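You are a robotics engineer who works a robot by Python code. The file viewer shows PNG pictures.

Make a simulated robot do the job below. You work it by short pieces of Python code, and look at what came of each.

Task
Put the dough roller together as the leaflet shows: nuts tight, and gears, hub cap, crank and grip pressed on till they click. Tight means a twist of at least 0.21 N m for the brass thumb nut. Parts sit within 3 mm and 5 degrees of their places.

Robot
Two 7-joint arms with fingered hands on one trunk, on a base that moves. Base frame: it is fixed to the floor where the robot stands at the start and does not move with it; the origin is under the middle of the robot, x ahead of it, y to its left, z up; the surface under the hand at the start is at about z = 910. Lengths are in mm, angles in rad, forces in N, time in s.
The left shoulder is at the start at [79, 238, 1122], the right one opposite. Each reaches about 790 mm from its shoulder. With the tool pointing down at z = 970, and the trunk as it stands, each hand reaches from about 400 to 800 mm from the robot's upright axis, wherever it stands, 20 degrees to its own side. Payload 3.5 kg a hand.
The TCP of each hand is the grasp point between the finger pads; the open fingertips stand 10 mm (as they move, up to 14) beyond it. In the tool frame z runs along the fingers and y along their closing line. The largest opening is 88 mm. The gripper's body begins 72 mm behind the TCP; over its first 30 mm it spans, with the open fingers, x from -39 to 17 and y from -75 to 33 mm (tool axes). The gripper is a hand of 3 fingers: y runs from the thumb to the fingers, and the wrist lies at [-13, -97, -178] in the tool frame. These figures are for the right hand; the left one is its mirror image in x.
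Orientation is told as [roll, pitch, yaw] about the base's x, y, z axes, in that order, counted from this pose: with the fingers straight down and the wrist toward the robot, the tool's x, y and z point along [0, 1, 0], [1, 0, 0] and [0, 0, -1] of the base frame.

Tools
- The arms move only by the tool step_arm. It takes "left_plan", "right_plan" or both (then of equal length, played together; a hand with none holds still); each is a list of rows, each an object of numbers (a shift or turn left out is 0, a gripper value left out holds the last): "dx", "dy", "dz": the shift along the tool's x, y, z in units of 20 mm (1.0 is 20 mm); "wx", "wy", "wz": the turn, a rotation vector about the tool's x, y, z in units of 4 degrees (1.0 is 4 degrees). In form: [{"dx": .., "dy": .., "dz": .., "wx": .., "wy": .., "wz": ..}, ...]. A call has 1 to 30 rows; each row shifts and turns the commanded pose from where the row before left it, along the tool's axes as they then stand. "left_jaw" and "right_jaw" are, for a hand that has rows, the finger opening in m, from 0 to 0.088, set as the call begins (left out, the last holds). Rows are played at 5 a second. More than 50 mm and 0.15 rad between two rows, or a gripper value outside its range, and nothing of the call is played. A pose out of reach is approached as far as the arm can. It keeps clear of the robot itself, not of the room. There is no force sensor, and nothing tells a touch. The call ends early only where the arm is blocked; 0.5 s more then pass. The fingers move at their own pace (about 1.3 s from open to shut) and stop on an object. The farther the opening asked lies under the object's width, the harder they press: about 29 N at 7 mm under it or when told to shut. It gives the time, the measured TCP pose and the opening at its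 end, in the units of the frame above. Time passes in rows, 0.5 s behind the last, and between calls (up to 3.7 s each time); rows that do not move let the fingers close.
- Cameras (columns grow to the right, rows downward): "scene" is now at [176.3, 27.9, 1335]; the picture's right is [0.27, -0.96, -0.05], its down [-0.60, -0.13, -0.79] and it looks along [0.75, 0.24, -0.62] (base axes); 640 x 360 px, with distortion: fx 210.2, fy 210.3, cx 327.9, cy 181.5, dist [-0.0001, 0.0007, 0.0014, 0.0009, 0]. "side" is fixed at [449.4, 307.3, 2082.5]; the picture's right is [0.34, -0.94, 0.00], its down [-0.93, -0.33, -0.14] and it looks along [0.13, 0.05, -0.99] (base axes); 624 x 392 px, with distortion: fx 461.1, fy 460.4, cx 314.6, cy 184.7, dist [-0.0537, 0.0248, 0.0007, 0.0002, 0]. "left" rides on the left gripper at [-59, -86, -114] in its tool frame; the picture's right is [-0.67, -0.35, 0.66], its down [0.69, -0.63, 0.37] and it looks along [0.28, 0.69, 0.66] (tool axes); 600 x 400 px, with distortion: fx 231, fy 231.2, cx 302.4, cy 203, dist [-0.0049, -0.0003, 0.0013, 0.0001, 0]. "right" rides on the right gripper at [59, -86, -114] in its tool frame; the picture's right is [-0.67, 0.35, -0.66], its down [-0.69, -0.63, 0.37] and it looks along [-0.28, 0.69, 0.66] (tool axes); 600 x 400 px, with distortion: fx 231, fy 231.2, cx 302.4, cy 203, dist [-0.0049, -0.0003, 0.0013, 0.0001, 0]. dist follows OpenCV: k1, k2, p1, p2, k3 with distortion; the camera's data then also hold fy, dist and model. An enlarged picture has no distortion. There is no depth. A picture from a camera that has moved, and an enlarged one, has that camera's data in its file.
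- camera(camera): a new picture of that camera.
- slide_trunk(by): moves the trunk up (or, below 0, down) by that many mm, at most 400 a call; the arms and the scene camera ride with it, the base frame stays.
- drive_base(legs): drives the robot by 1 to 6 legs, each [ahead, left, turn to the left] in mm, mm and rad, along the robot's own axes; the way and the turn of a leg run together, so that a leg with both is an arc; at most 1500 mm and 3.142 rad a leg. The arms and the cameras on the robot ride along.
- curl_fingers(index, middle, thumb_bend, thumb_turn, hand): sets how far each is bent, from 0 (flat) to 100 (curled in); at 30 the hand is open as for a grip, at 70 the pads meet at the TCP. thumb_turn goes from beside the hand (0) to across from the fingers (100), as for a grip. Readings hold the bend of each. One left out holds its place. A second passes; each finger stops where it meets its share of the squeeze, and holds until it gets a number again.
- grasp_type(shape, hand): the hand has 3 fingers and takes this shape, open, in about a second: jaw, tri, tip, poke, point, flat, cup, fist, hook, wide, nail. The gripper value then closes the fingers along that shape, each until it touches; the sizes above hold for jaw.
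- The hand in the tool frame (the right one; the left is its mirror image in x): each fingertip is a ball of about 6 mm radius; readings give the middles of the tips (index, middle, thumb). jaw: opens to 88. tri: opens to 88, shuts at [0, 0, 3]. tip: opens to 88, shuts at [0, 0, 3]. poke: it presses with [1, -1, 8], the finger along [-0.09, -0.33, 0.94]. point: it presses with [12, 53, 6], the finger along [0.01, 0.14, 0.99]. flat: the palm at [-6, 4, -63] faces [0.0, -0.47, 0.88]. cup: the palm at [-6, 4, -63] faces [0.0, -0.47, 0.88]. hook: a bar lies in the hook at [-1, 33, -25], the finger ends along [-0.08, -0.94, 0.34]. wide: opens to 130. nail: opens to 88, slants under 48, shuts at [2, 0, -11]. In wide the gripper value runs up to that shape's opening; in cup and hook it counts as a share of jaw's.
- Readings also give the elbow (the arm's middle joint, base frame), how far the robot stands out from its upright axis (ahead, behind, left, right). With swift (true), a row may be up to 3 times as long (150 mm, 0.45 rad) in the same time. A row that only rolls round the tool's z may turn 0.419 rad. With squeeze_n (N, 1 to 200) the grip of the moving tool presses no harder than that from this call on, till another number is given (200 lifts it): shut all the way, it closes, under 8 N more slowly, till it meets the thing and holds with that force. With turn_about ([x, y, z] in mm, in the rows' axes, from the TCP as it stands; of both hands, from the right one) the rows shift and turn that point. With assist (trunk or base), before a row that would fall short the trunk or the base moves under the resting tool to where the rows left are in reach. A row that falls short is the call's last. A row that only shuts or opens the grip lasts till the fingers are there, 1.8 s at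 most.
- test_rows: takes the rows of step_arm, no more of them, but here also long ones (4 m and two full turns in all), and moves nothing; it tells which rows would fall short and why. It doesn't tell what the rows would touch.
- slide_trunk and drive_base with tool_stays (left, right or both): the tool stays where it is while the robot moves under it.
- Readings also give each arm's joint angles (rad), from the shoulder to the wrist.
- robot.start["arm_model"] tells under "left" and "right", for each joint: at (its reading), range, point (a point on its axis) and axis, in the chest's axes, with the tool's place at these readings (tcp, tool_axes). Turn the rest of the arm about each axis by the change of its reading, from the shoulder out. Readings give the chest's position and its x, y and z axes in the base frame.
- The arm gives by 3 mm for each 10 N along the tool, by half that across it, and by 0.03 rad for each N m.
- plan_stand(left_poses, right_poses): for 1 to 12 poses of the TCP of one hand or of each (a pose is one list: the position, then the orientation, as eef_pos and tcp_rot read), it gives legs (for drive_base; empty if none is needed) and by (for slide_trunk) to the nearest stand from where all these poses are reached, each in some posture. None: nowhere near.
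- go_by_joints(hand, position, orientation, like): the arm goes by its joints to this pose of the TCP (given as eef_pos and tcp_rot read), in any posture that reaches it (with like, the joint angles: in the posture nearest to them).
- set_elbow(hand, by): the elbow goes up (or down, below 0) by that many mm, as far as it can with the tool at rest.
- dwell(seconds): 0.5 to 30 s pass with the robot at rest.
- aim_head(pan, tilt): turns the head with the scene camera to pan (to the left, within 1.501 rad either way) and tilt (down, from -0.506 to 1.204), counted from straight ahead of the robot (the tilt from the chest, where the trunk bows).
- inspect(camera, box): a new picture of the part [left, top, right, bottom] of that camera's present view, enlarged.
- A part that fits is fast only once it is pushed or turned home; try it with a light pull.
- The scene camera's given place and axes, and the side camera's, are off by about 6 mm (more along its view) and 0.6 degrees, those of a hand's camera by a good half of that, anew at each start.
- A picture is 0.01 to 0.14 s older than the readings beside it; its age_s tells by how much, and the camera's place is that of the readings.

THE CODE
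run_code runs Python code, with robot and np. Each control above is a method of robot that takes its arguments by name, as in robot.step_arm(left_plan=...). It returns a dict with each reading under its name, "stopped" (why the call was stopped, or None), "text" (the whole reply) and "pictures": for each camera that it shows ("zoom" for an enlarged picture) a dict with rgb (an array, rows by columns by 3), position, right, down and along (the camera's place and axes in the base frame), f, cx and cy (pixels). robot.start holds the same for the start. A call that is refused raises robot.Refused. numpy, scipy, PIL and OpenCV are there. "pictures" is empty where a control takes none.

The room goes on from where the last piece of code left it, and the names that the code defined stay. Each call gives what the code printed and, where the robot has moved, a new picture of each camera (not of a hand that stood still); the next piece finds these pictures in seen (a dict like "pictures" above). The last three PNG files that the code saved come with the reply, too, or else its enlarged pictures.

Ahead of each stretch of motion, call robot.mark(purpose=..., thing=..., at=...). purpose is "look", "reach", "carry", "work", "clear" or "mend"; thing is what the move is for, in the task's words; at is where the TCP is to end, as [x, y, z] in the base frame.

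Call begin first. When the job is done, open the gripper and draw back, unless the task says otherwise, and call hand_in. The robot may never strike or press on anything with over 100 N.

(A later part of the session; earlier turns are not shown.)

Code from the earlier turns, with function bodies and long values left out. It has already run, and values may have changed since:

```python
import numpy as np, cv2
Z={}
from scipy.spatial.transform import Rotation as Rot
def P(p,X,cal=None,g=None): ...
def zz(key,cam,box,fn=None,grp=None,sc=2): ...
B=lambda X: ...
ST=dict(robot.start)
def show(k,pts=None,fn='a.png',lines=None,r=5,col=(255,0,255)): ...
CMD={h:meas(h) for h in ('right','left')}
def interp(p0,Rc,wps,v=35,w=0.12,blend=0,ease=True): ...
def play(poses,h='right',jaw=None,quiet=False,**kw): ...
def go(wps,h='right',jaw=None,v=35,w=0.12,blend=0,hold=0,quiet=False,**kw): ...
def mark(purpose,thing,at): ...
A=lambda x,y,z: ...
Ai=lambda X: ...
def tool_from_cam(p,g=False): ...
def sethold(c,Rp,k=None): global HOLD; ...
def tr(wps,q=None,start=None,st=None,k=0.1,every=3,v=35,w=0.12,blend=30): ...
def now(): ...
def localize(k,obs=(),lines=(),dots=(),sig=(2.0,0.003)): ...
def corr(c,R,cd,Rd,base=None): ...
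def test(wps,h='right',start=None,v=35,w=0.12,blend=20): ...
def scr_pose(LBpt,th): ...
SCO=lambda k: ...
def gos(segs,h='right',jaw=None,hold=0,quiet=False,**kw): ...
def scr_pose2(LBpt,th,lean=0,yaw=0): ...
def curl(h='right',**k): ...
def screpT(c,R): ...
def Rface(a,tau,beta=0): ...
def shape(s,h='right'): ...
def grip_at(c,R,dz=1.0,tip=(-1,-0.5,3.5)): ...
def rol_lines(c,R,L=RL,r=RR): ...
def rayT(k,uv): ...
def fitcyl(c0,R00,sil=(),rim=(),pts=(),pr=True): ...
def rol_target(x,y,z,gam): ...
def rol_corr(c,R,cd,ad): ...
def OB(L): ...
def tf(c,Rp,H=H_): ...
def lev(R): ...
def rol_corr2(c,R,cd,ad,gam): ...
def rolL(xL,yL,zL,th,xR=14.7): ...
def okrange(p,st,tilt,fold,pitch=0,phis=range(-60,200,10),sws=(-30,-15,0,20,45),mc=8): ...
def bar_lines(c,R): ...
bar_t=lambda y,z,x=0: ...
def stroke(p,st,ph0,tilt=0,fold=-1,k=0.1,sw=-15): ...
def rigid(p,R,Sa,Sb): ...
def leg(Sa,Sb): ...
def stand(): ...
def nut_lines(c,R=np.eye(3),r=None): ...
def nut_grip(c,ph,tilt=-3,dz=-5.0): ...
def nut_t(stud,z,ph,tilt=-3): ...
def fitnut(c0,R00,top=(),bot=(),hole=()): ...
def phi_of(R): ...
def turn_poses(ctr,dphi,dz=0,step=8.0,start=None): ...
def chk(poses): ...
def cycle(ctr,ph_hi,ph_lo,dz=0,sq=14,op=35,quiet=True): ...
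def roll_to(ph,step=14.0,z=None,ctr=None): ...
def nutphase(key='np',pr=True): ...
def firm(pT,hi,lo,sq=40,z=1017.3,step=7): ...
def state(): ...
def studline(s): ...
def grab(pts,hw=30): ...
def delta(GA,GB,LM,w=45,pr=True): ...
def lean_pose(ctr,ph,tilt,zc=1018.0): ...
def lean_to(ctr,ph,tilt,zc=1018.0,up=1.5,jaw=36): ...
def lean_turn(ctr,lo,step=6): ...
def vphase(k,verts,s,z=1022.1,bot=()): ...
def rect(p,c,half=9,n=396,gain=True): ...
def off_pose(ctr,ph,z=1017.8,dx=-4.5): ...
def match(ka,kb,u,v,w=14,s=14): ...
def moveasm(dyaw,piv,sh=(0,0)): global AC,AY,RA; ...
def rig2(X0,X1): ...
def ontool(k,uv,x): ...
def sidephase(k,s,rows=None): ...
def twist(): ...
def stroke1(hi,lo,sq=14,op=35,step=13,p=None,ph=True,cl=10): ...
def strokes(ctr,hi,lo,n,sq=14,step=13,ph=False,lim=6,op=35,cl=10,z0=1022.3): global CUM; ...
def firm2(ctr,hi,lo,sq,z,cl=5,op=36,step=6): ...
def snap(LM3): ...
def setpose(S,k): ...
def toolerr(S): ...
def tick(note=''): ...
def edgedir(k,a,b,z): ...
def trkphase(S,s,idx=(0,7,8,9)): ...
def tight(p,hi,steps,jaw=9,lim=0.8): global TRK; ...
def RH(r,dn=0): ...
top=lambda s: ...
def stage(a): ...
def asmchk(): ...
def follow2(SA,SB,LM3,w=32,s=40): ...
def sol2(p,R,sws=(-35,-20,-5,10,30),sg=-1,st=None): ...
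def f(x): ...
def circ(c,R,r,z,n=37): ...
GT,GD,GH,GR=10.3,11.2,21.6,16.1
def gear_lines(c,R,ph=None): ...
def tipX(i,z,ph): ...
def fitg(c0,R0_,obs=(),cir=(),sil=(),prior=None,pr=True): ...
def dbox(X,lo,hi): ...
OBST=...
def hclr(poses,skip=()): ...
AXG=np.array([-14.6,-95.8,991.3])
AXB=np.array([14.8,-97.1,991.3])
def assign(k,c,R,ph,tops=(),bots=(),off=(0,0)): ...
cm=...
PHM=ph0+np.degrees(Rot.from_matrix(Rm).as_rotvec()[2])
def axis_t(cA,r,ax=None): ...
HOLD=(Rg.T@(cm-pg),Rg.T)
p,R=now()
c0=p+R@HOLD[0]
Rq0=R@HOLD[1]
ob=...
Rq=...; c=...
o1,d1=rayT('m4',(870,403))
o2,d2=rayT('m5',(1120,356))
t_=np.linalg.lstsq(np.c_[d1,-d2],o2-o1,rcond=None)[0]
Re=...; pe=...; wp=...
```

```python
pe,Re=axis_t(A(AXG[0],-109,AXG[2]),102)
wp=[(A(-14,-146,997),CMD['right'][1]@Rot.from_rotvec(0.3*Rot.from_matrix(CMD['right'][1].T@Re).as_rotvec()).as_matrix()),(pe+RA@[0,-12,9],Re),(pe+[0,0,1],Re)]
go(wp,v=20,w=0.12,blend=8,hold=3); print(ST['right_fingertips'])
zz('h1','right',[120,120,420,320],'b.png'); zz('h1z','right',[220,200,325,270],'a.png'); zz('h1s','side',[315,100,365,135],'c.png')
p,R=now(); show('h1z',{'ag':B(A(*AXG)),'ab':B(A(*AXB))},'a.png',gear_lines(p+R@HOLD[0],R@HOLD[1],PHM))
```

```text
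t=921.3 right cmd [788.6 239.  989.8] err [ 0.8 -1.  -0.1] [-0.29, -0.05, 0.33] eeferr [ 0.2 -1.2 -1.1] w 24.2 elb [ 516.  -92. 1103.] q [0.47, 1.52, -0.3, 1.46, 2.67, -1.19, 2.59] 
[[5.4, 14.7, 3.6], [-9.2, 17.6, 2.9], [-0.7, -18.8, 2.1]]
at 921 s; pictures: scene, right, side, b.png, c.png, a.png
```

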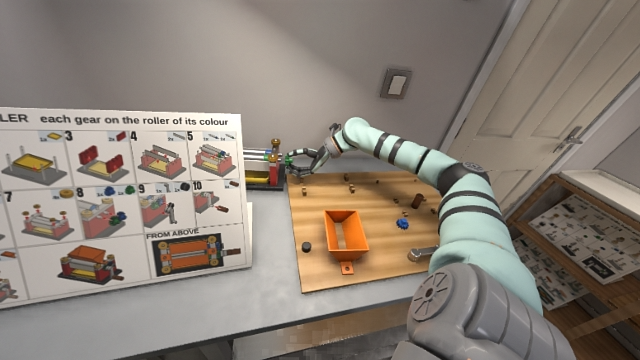

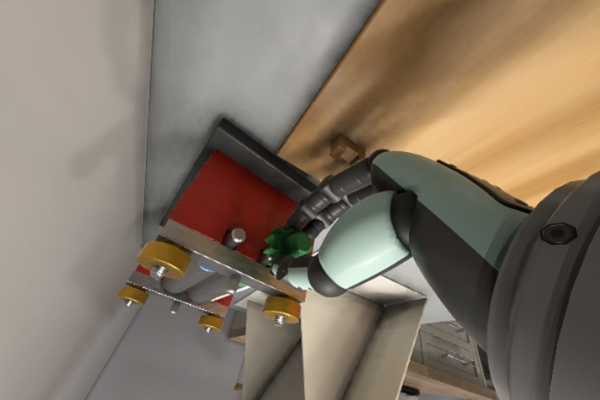

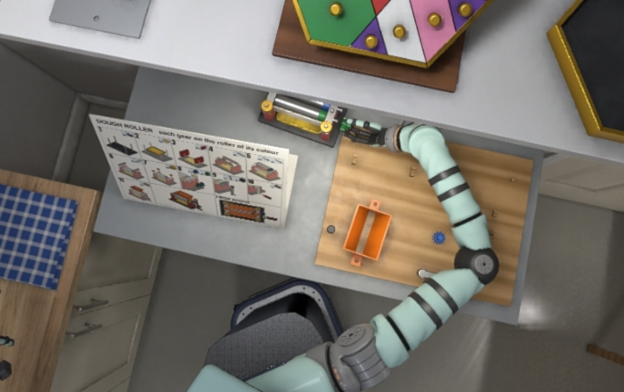

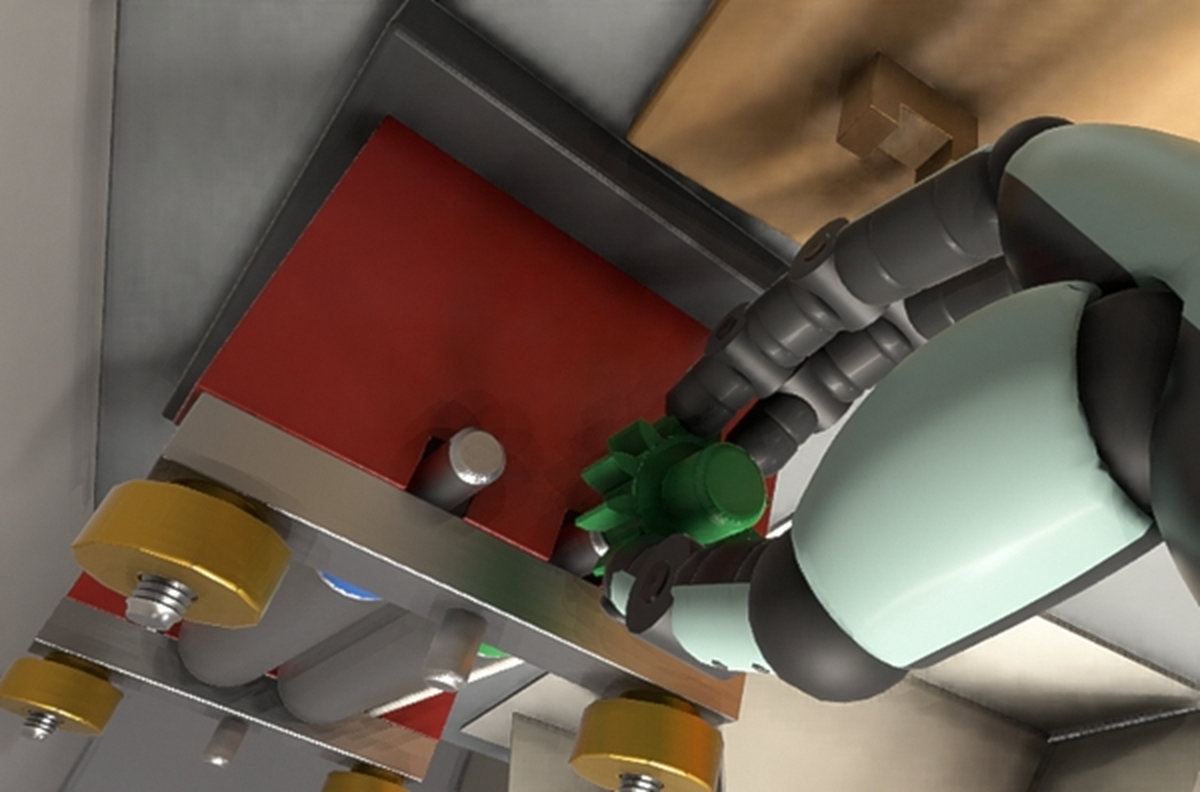

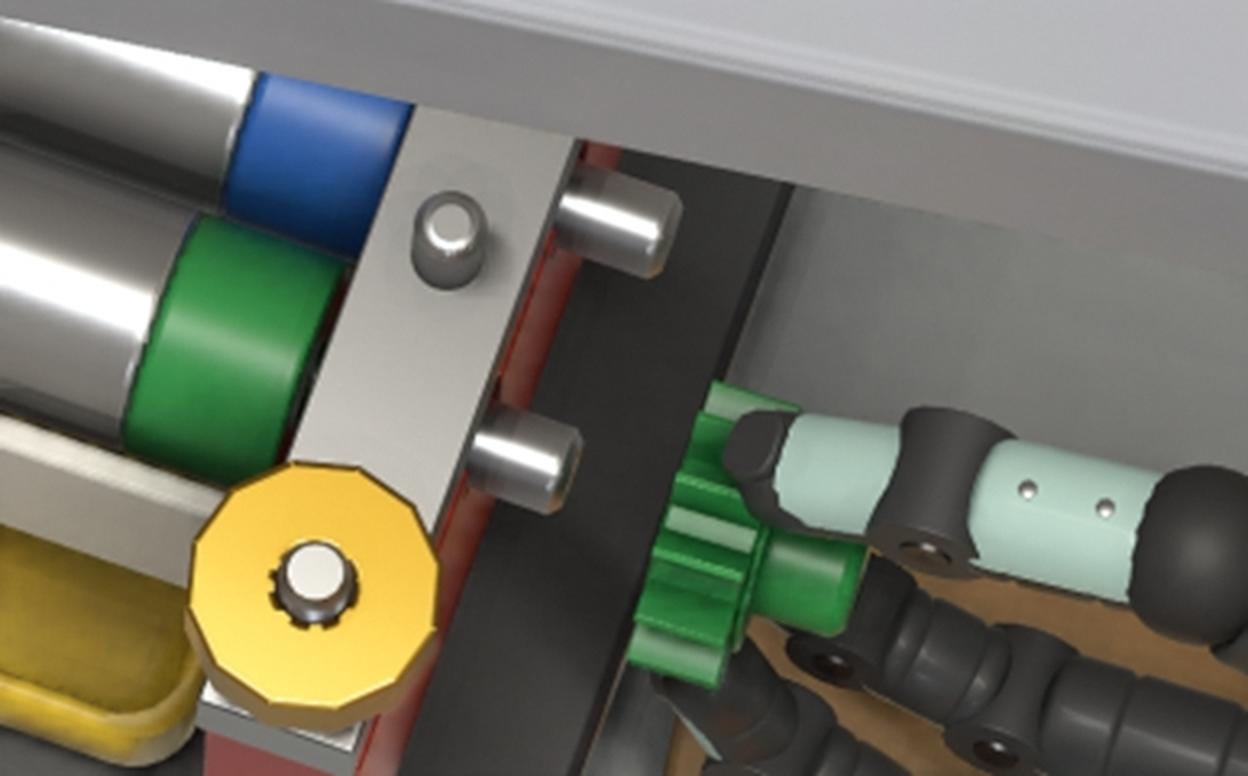

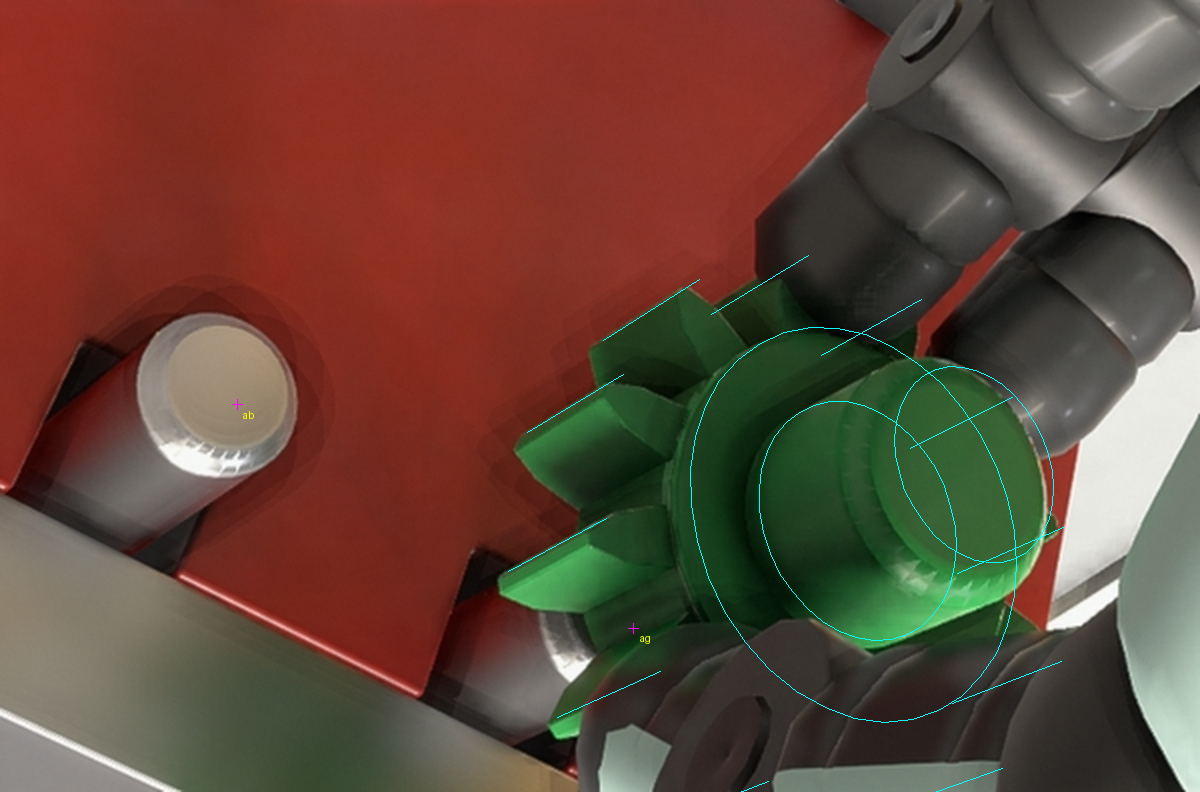

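```python
localize('h1z',obs=[('h1z',(227,385),A(*AXB)),('h1',(387,116),A(55,-84.3,927.6)),('h1',(200,387),A(55,-84.3,997.6)),('h1',(152,620),top('RR')),('h1',(34,733),top('RL')),('h1',(443,684),A(0,-74.6,1019.6))],sig=(3,0.005))
p,R=tool_from_cam('h1z',True); c0=p+R@HOLD[0]; Rq0=R@HOLD[1]
ob=assign('h1z',c0,Rq0,PHM,tops=[(686,287),(608,382),(590,530),(1057,527)],bots=[(590,350),(516,444),(500,583),(551,727)],off=(-14,8))+[('h1z',(957,465),[0,0,GH])]
c,Rq=fitg(c0,Rq0,ob,cir=[('h1z',(745,505),6.85,GD),('h1z',(775,420),6.85,GD),('h1z',(790,605),6.85,GD)],prior=[3,3,3,5,5,8])
print('gear',Ai(c),RA.T@Rq[:,2]); sethold(c,Rq,'h1z'); print(HOLD[0])
YA=RA@np.array([[1,0,0],[0,0,-1],[0,1,0.]])   # local z = -y of the assembly
ca,_=fitg(A(*AXG),YA,cir=[('h1s',(581,432),4.85,-1.2),('h1s',(553,511),4.85,-1.2)],sil=[('h1s',(505,405),4.85),('h1s',(565,423),4.85),('h1s',(475,489),4.85),('h1s',(540,511),4.85),('h1z',(475,599),4.85),('h1z',(530,735),4.85)],prior=[3,3,3,.05,.05,.05]); print('axle',Ai(ca))
show('h1z',None,'a.png',gear_lines(c,Rq,PHM)+[circ(ca,YA,4.85,z) for z in (-1.2,-11)]); show('h1s',None,'c.png',gear_lines(c,Rq,PHM)+[circ(ca,YA,4.85,z) for z in (-1.2,-11)])
```

```text
loc [-0.3  1.8 -0.7] [0.13, 0.53, 0.1] res [ 1.  0.  5. -2.  1.  6. -4.  0.  0.  2. -3. -8.]
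fit [789.1 249.7 992.4] [-0.04, -0.6, 1.75] sd [0.07, 0.18, 0.11, 0.17, 0.11, 0.15] res [-3.  0. -1.  1.  1. -2. -1. -1.  2. -0.  0. -0. -1. -0. -0. -0.  2. -1. -0. -3.  2.  0.  0.  0. -0. -0.  0.]
gear [ -15.2 -107.5  992.4] [ 0. -1.  0.]
[-1.5 -2.5  9.8]
fit [791.1 261.3 990.8] [-0.0, 0.0, 0.0] sd [0.05, 0.08, 0.07, 0.05, 0.05, 0.05] res [ 0. -0. -1.  2.  1.  0. -1. -1. -0.  0. -0. -0.  0.  0.]
axle [-14.7 -95.7 990.8]
at 921 s; pictures: a.png, c.png
```

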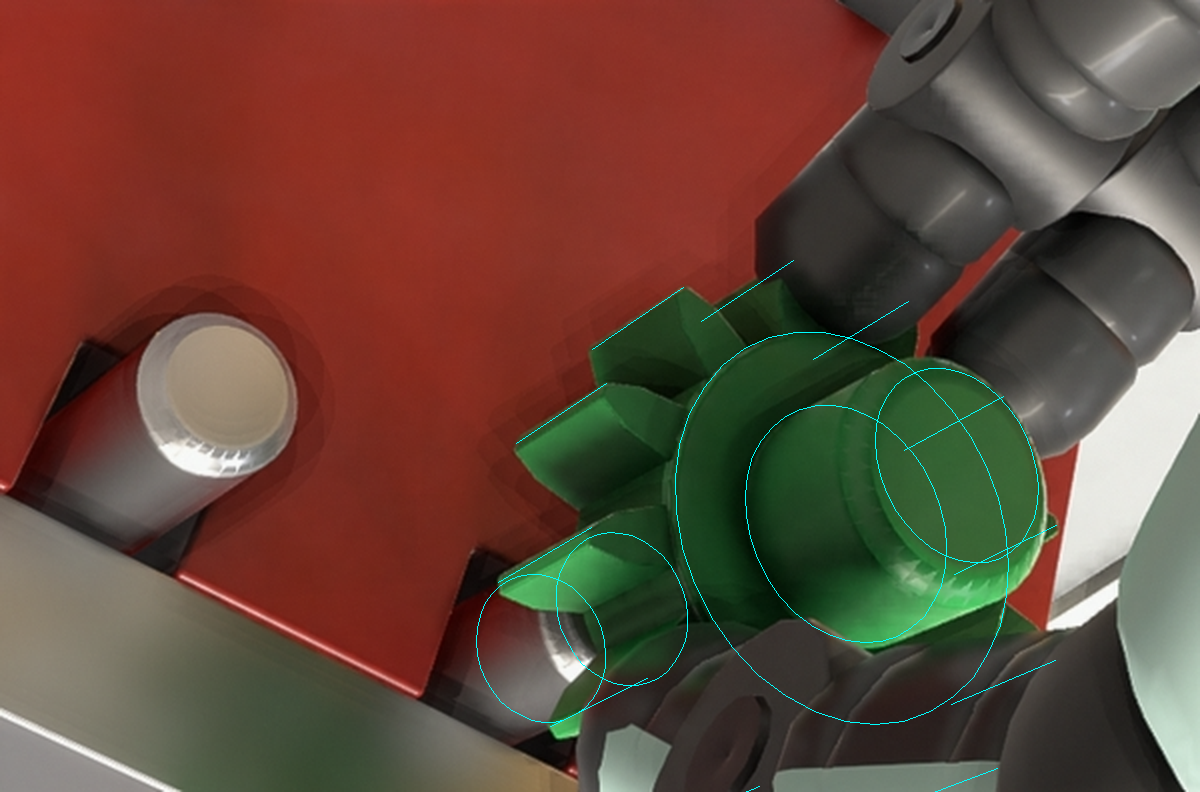

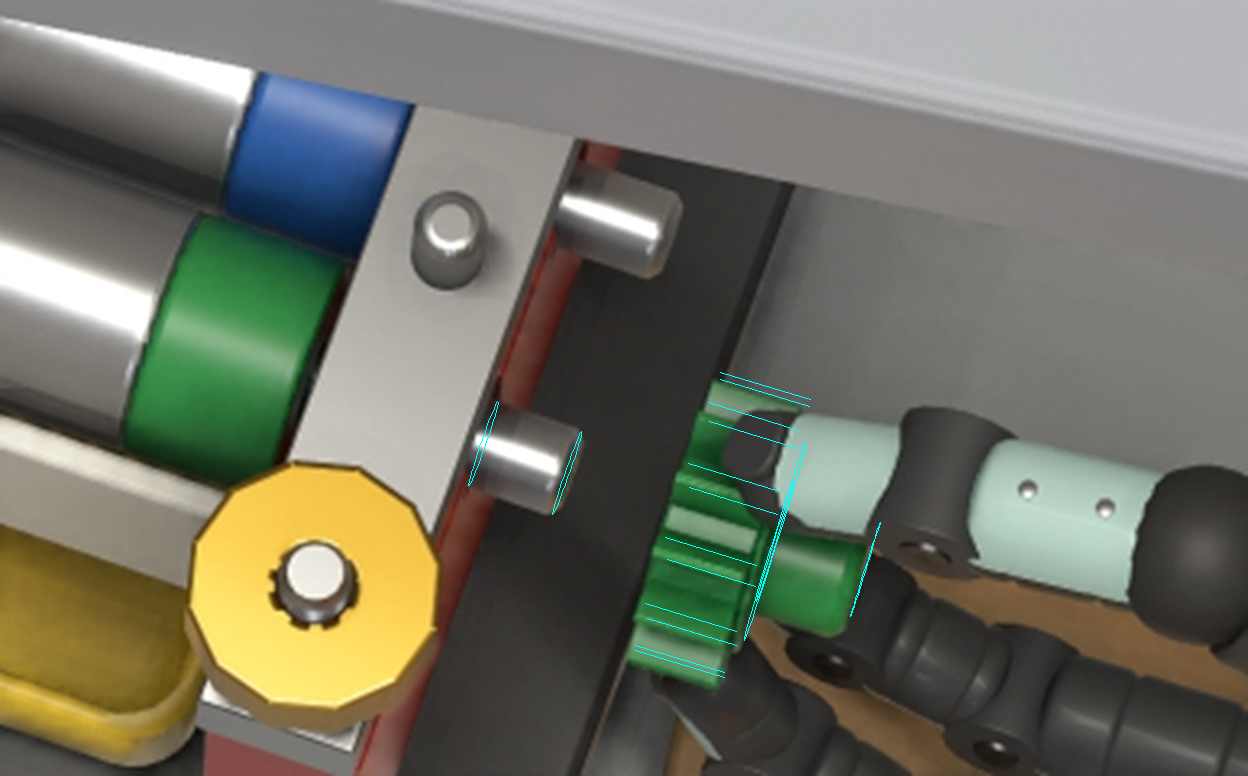

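```python
ob2=assign('h1s',c,Rq,PHM,tops=[(717,686),(799,406)],bots=[(713,382),(630,661),(660,543),(635,616)],off=(-8,10))
print([(uv,(P(Z['h1s'],B(c+Rq@X))-uv).round(0)) for _,uv,X in ob2])
ob2=[ob2[0],ob2[2],ob2[3]]
c2,Rq2=fitg(c,Rq,ob+ob2*3,cir=[('h1z',(745,505),6.85,GD),('h1z',(775,420),6.85,GD),('h1z',(790,605),6.85,GD)],sil=[('h1s',(770,616),6.85),('h1s',(825,633),6.85)]*2,prior=[3,3,3,5,5,8])
print('gear',Ai(c2),(RA.T@Rq2[:,2]*100).round(1),'axle',Ai(ca))
show('h1s',None,'c.png',gear_lines(c2,Rq2,PHM))
```

```text
[((717, 686), array([ 8., -8.])), ((799, 406), array([11., -6.])), ((713, 382), array([  7., -10.])), ((630, 661), array([  6., -11.])), ((660, 543), array([ 5., -6.])), ((635, 616), array([ 11., -12.]))]
fit [788.5 250.6 991.8] [-0.18, 0.12, 0.66] sd [0.02, 0.03, 0.04, 0.15, 0.11, 0.1] res [-1.  2.  1.  2.  3. -2.  2. -2.  7.  1.  5.  1.  3. -1.  4. -2.  0. -2.  0. -4. -4. -5. -2. -5.  0. -4. -4. -5. -2. -5.  0. -4. -4. -5. -2. -5. -2. -5.  0.
  4.  4.  4.  4. -0.  0. -0. -0.  0.  0.]
gear [ -15.9 -106.7  991.8] [  5.  -99.9   0.7] axle [-14.7 -95.7 990.8]
at 921 s; pictures: c.png
```

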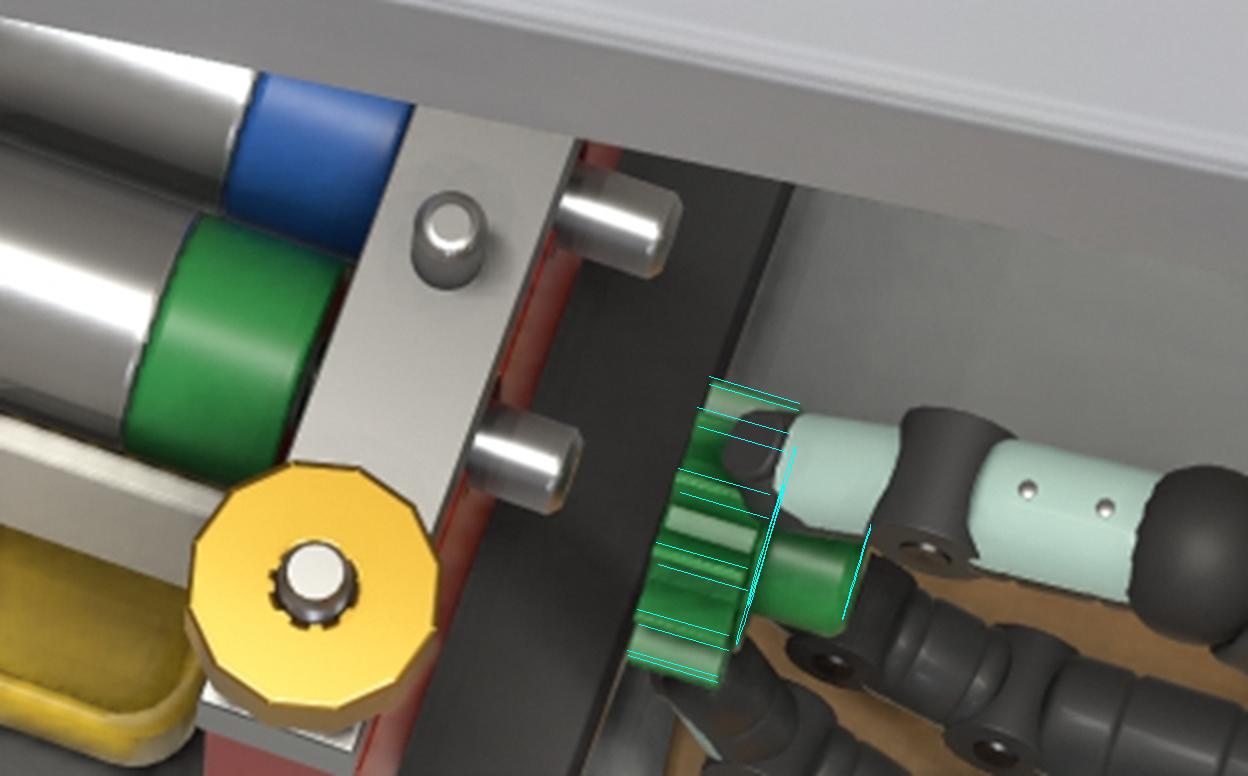

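```python
def align(Rq,ax=None):
    a=Rq[:,2]; b=-RA[:,1] if ax is None else ax; v=np.cross(a,b); n=np.linalg.norm(v); return Rot.from_rotvec(v/n*np.arctan2(n,a@b)).as_matrix()@Rq
AXG=np.array([-14.7,-95.7,990.8])
c3=c2+RA@[-0.4,-0.3,0]; sethold(c3,Rq2,'h1z')
pd,Rd=corr(c3,Rq2,A(AXG[0],-97.8,AXG[2]),align(Rq2))
go([(pd,Rd)],v=4,hold=2); print(ST['right_fingertips'])
zz('h2','right',[120,120,420,320],'b.png'); zz('h2z','right',[220,200,325,270],'a.png'); zz('h2s','side',[315,100,365,135],'c.png')
ct=A(AXG[0],-97.8,AXG[2]); show('h2s',None,'c.png',gear_lines(ct,align(Rq2),PHM))
```

```text
t=922.6 right cmd [790.9 247.9 988.8] err [-0.3 -3.2 -1.4] [-0.25, 0.23, 0.49] eeferr [-1.8 -3.6 -0.8] w 24.2 elb [ 512.  -91. 1102.] q [0.47, 1.52, -0.31, 1.5, 2.62, -1.11, 2.62] 
[[5.4, 14.7, 3.6], [-9.2, 17.6, 2.9], [-0.7, -18.8, 2.1]]
at 923 s; pictures: scene, right, side, b.png, a.png, c.png
```

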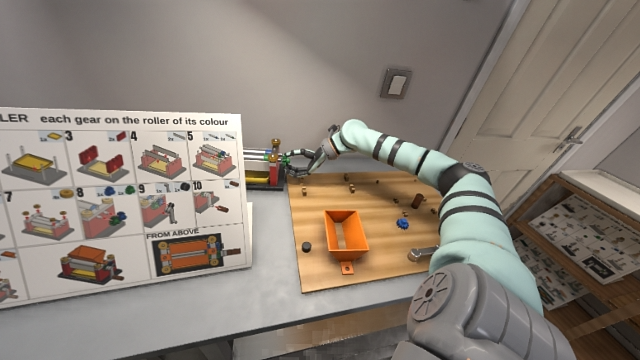

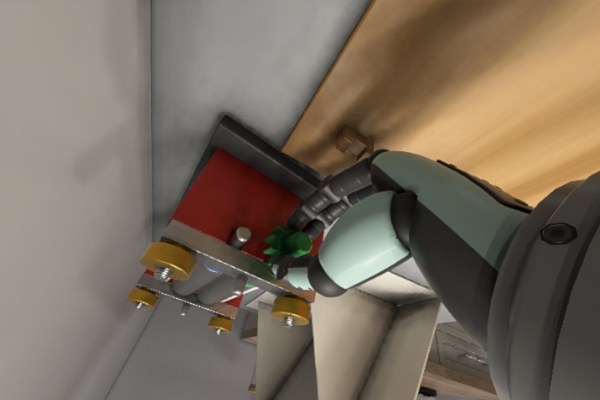

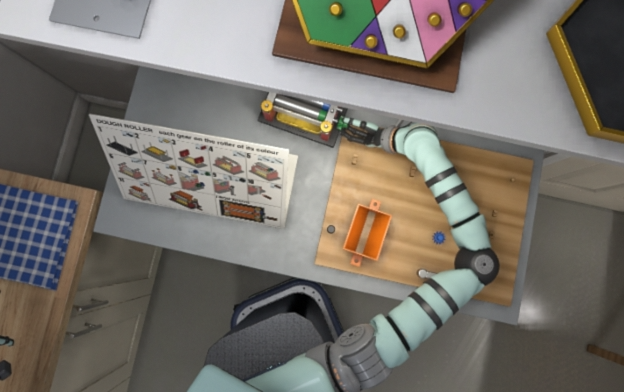

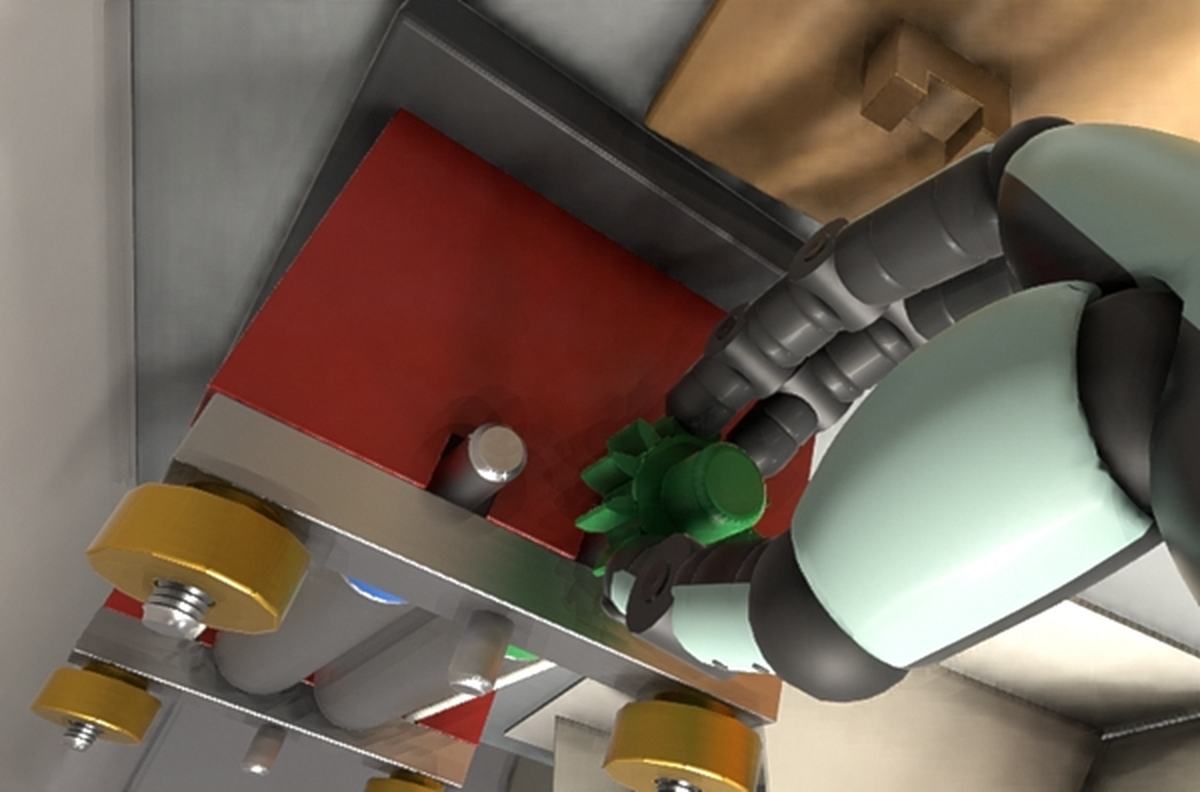

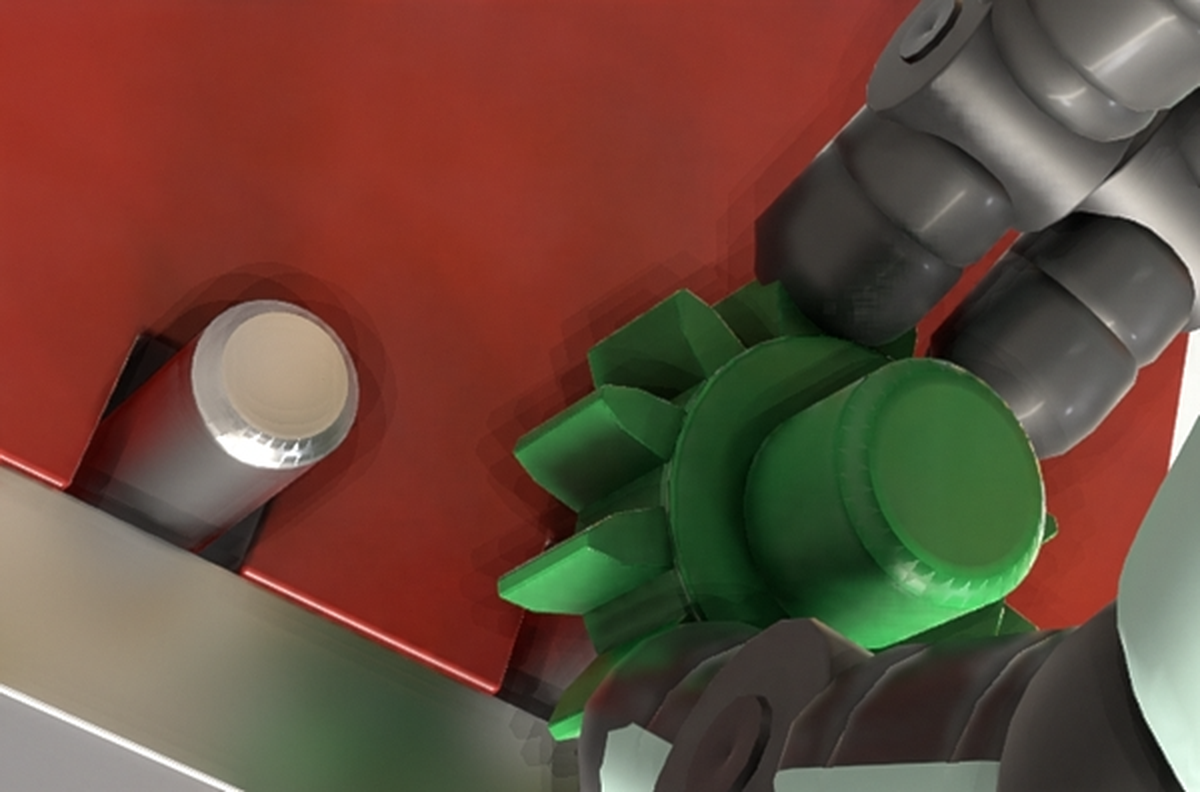

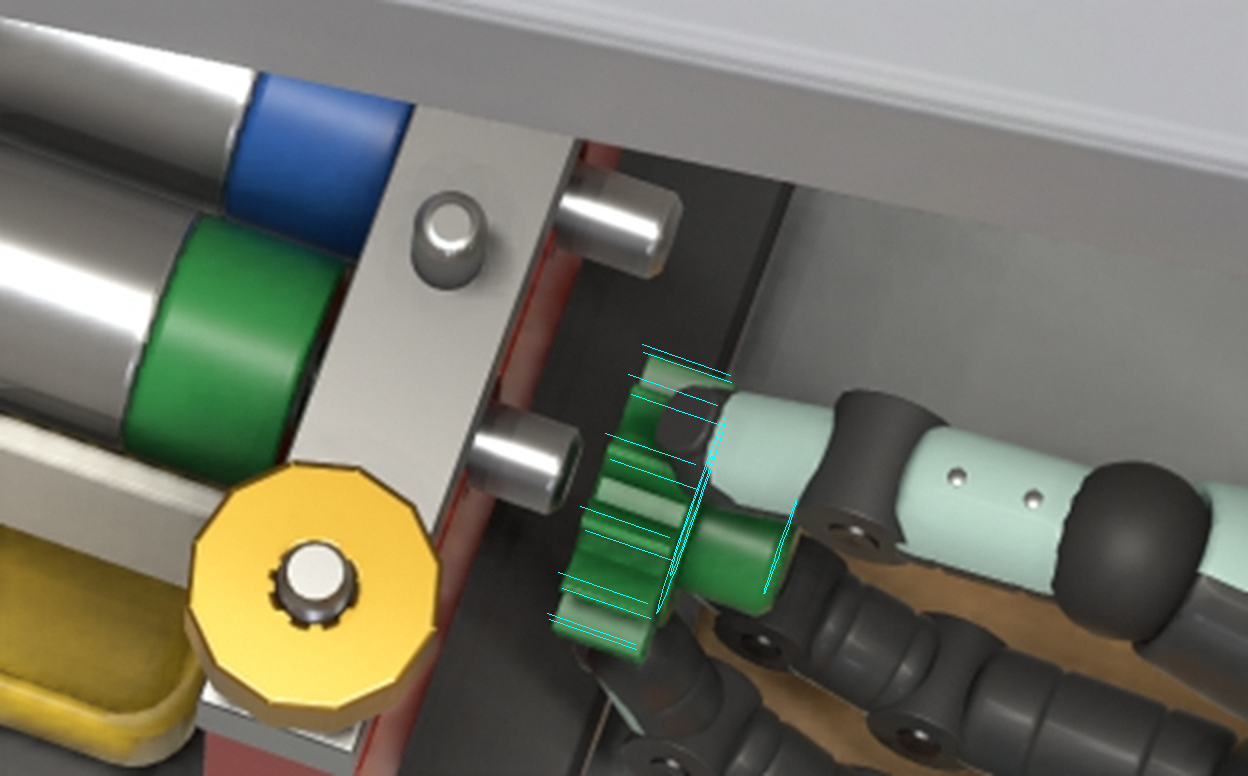

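```python
localize('h2z',obs=[('h2z',(286,373),A(*AXB)),('h2',(401,109),A(55,-84.3,927.6)),('h2',(211,386),A(55,-84.3,997.6)),('h2',(170,629),top('RR')),('h2',(76,744),top('RL')),('h2',(469,688),A(0,-74.6,1019.6))],sig=(3,0.005))
p,R=tool_from_cam('h2z',True); cc=p+R@HOLD[0]; print(Ai(cc),(RA.T@R@HOLD[1][:,2]*100).round(1))
for k,a,b in (('h1z',(421,694),(178,575)),('h2z',(497,691),(244,571))):
    o,d=rayT(k,a); t=(Ai(o)[1]+84.3)/-(RA.T@d)[1]; o2,d2=rayT(k,b); t2=(Ai(o2)[1]+84.3)/-(RA.T@d2)[1]; print(Ai(o+t*d),Ai(o2+t2*d2))
```

```text
loc [-0.6  3.2  0.1] [0.22, 0.46, -0.04] res [ 1.  0.  4. -2.  2.  7. -6. -1.  0.  2. -2. -7.]
[-15.6 -98.5 990.4] [   0.  -100.    -0.1]
[ -7.9 -84.3 997.1] [  9.5 -84.3 997.1]
[ -7.8 -84.3 997.2] [  9.5 -84.3 997.1]
at 923 s; pictures: none, as the robot has not moved
```

```python
mark('work','green gear',CMD['right'][0]+RA@[0,13,0])
p0,Rc=CMD['right']
play([(p0+RA@[0.9,y,0.6],Rc) for y in (0.3,1.2,2.6,4.2,5.8,7,7)]); print(ST['right_fingertips'])
zz('h3z','right',[220,200,325,270],'a.png'); zz('h3s','side',[315,100,365,135],'c.png')
show('h3s',None,'c.png',gear_lines(A(AXG[0],-91.5,AXG[2]),align(Rq2),PHM))
```

```text
t=924.4 right cmd [792.7 254.7 989.4] err [ 0.6 -2.8 -1.1] [-0.26, 0.37, 0.42] eeferr [-0.3 -2.7 -1.3] w 24.0 elb [ 516.  -85. 1100.] q [0.51, 1.51, -0.34, 1.49, 2.6, -1.11, 2.64] 
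[[5.4, 14.7, 3.6], [-9.2, 17.6, 2.9], [-0.5, -18.2, 1.5]]
at 924 s; pictures: scene, right, side, a.png, c.png
```

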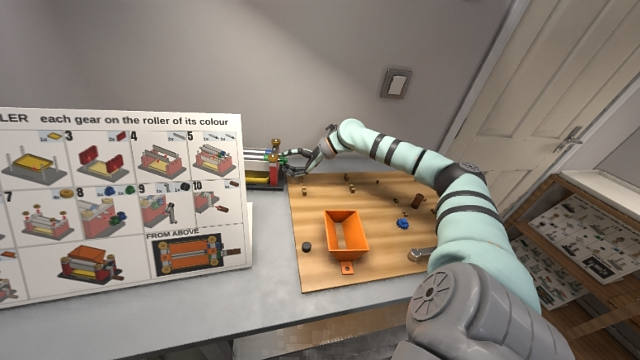

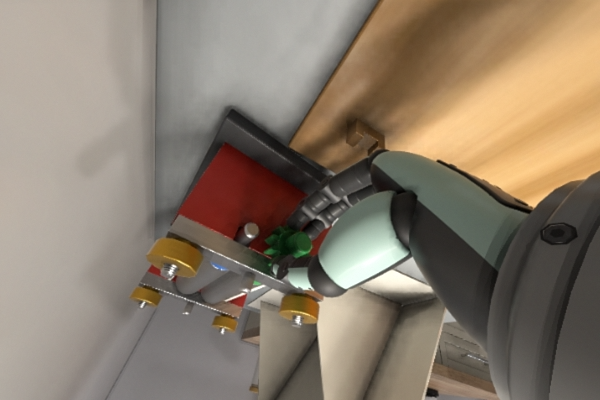

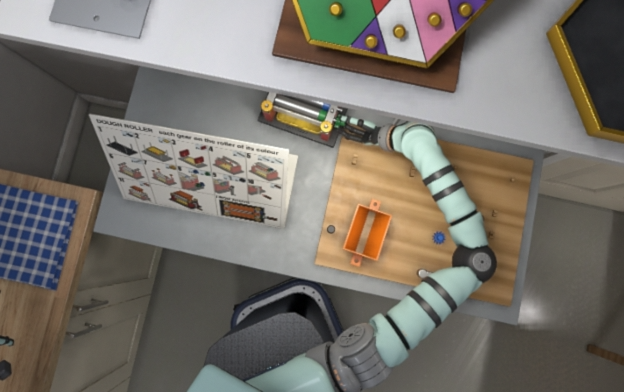

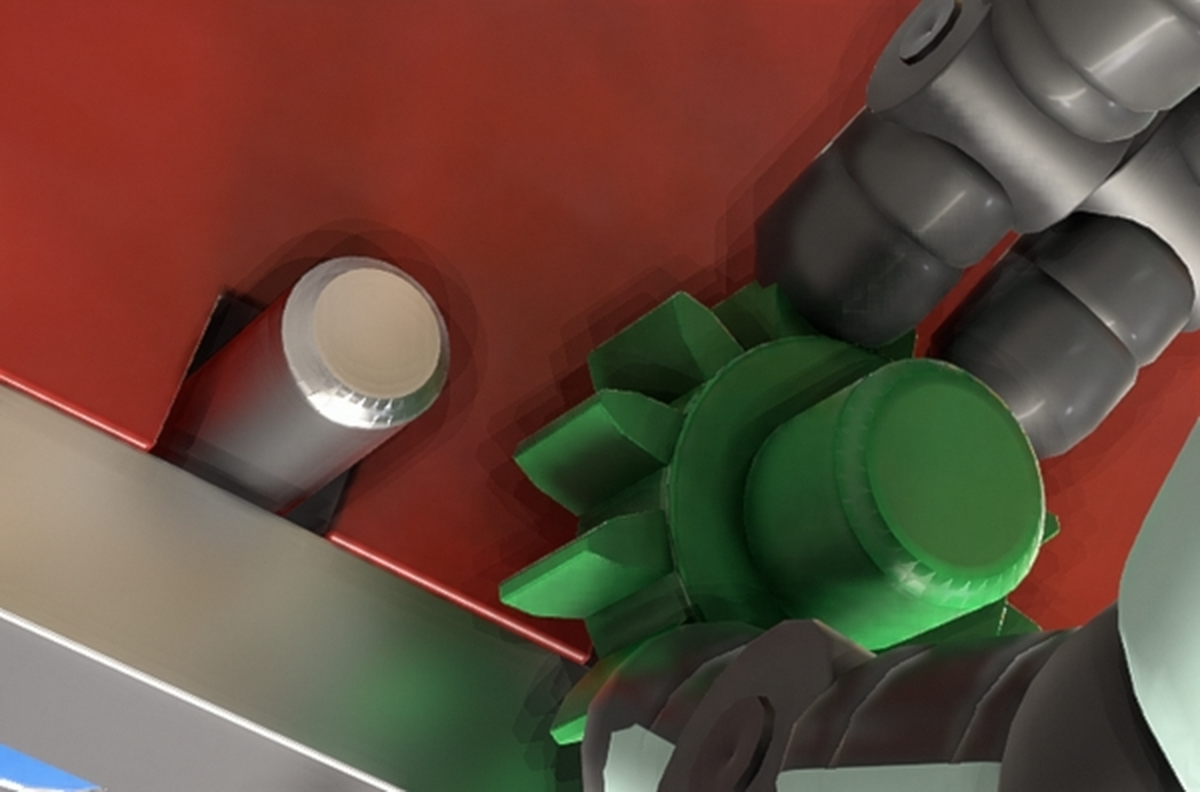

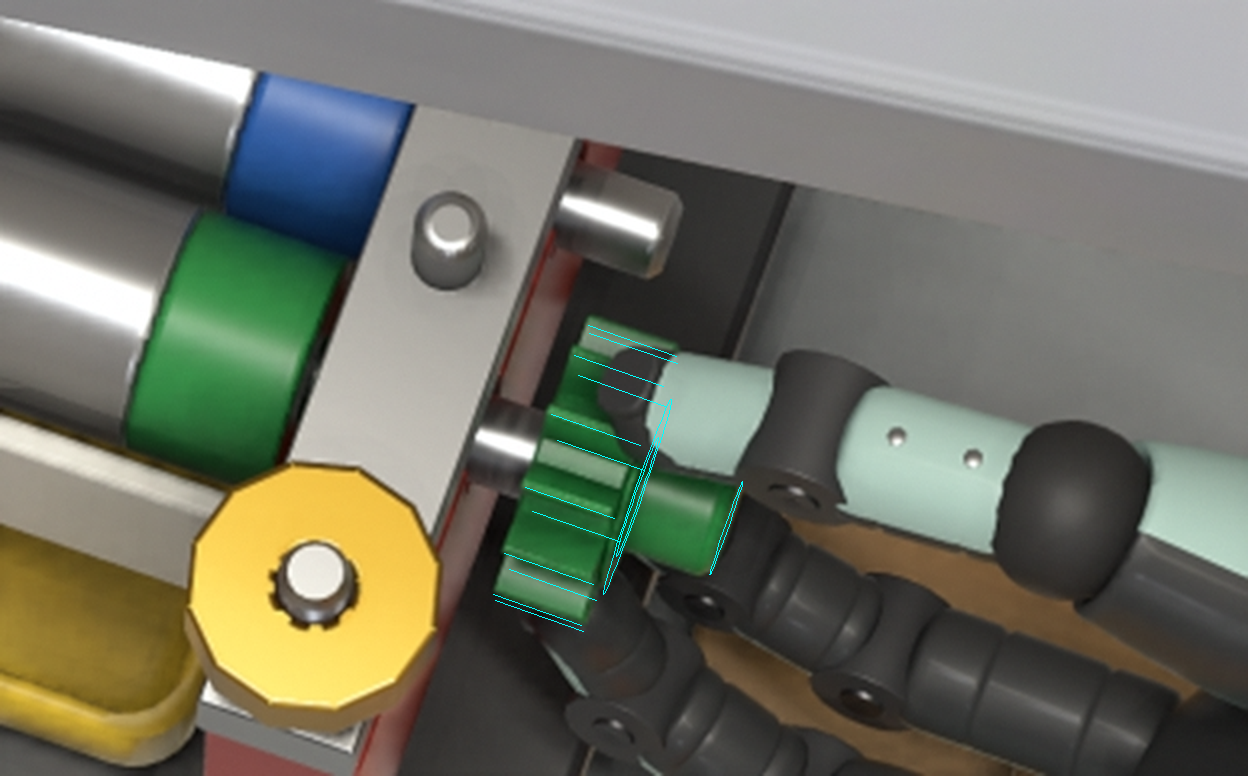

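```python
p0,Rc=CMD['right']
play([(p0+RA@[-0.5,y,0],Rc) for y in (1,2.5,4,4)]); print(ST['right_fingertips'])
zz('h4z','right',[220,200,325,270],'a.png'); zz('h4s','side',[315,100,365,135],'c.png')
show('h4s',None,'c.png',gear_lines(A(AXG[0],-87.3,AXG[2]),align(Rq2),PHM))
```

```text
t=925.6 right cmd [792.8 258.7 989.4] err [ 0.2 -2.4 -1.3] [-0.36, 0.38, 0.49] eeferr [-0.2 -3.4  0.3] w 19.2 elb [ 521.  -83. 1096.] q [0.52, 1.5, -0.35, 1.49, 2.59, -1.11, 2.65] 
[[4.7, 12.8, 2.7], [-9.3, 16.5, 3.5], [-0.9, -14.9, 1.9]]
at 926 s; pictures: scene, right, side, a.png, c.png
```

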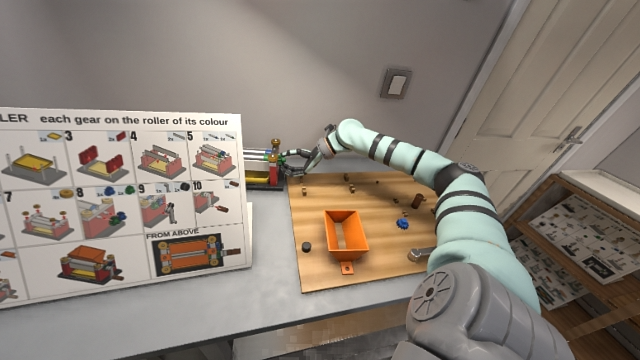

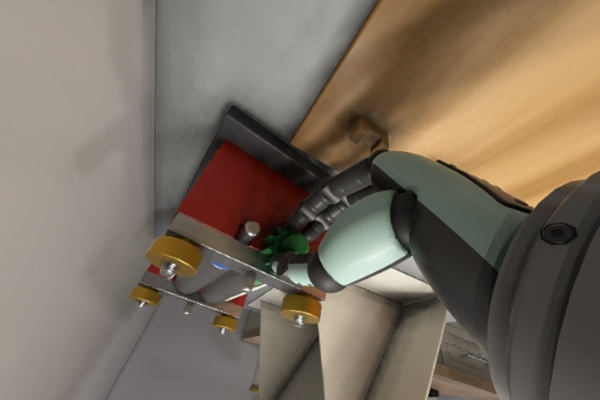

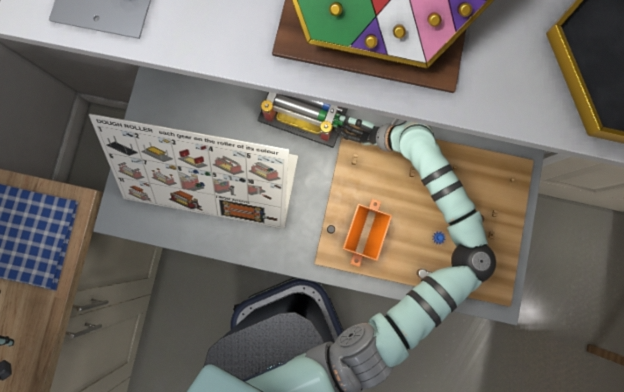

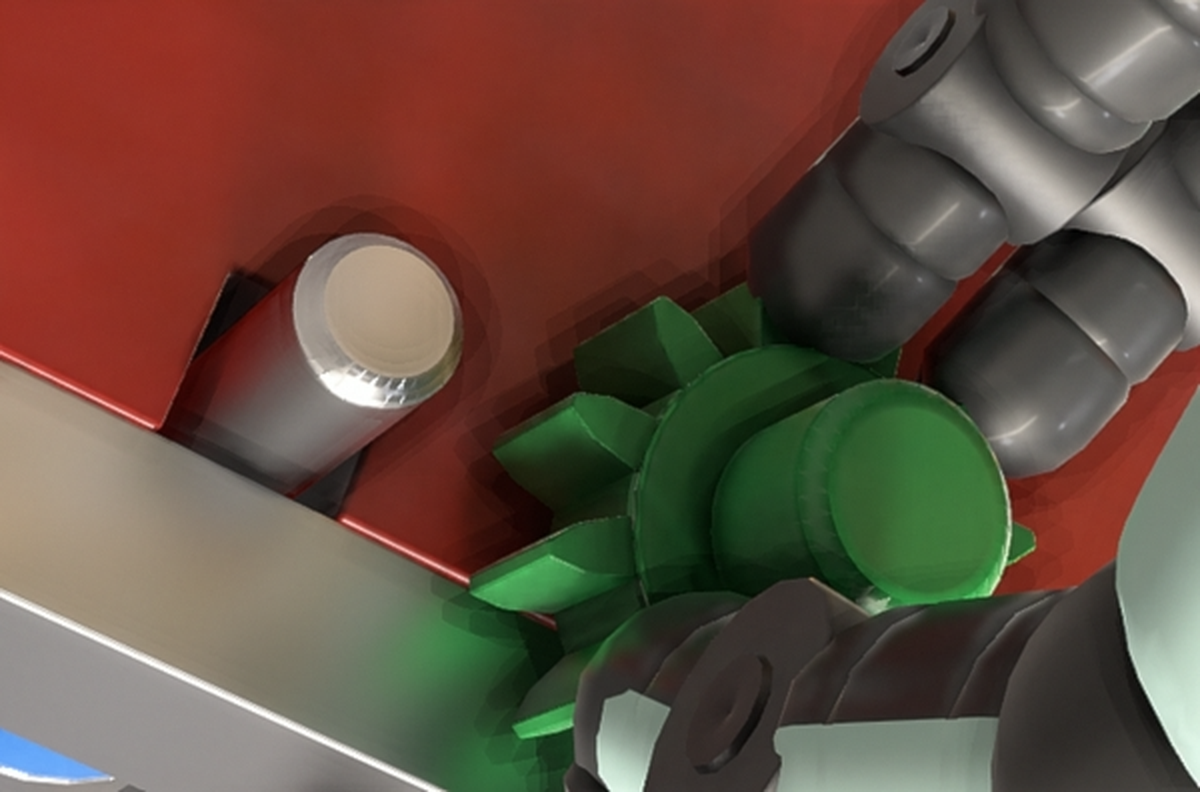

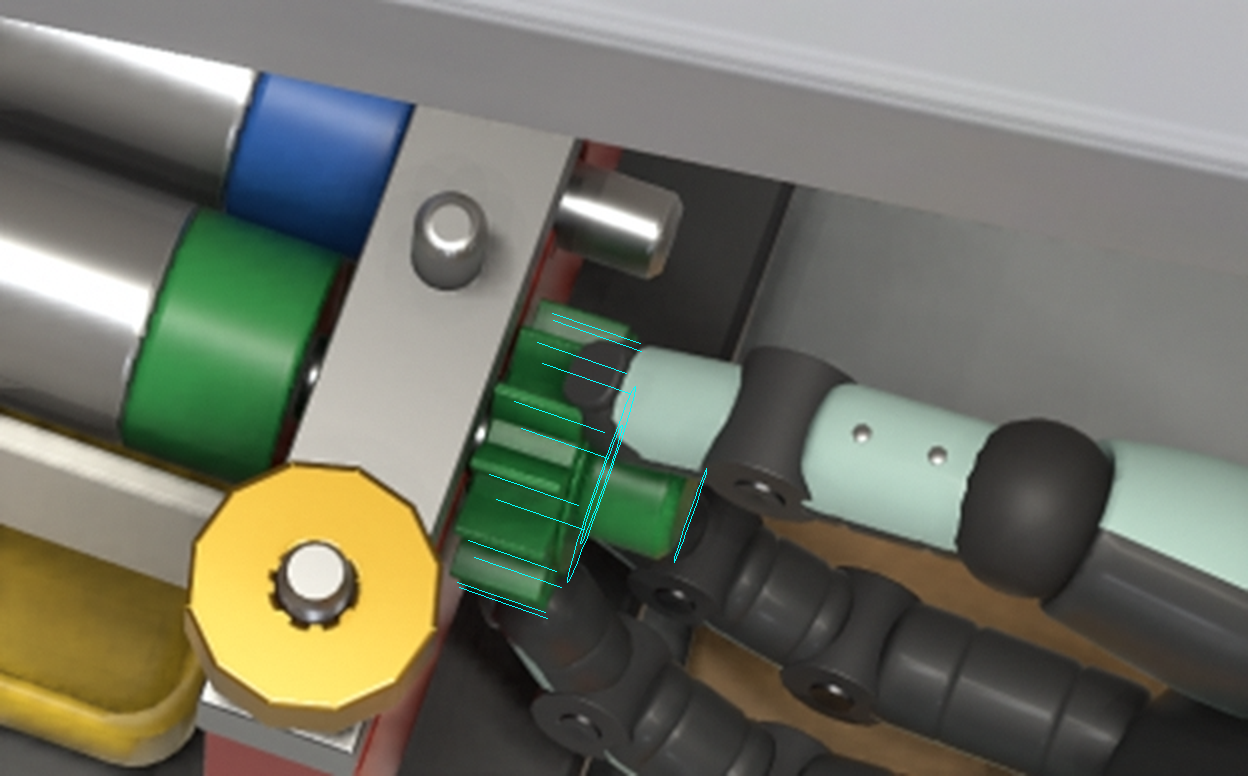

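```python
p0,Rc=CMD['right']
play([(p0+RA@[0,y,0],Rc) for y in (1,2.5,4,5,5)]); print(ST['right_fingertips'])
zz('h5z','right',[220,200,325,270],'a.png'); zz('h5s','side',[315,100,365,135],'c.png')
for nm,uv in dict(stud=(314,571),pin=(450,228),collar=(160,320),gear=(470,540),hub=(655,540),tooth=(545,310)).items():
    m=match('h4s','h5s',*uv,w=12,s=12); print(nm,(m[0]-uv).round(1),round(float(m[1]),2))
```

```text
t=926.8 right cmd [793.4 263.7 989.4] err [ 0.1 -6.6 -2.5] [-0.26, 0.2, 0.42] eeferr [-1.3 -5.6 -1.2] w 17.7 elb [ 521.  -80. 1099.] q [0.53, 1.49, -0.35, 1.49, 2.58, -1.1, 2.66] 
[[4.7, 12.8, 2.7], [-10.9, 17.1, 3.6], [0.1, -16.3, 2.9]]
stud [0.  0.1] 1.0
pin [-0.  -0.1] 1.0
collar [-1.7  2.1] 0.99
gear [-1.3  1.9] 0.92
hub [-9.5 -0.6] 0.99
tooth [-1.1  2.5] 0.97
at 927 s; pictures: scene, side, a.png, c.png
```

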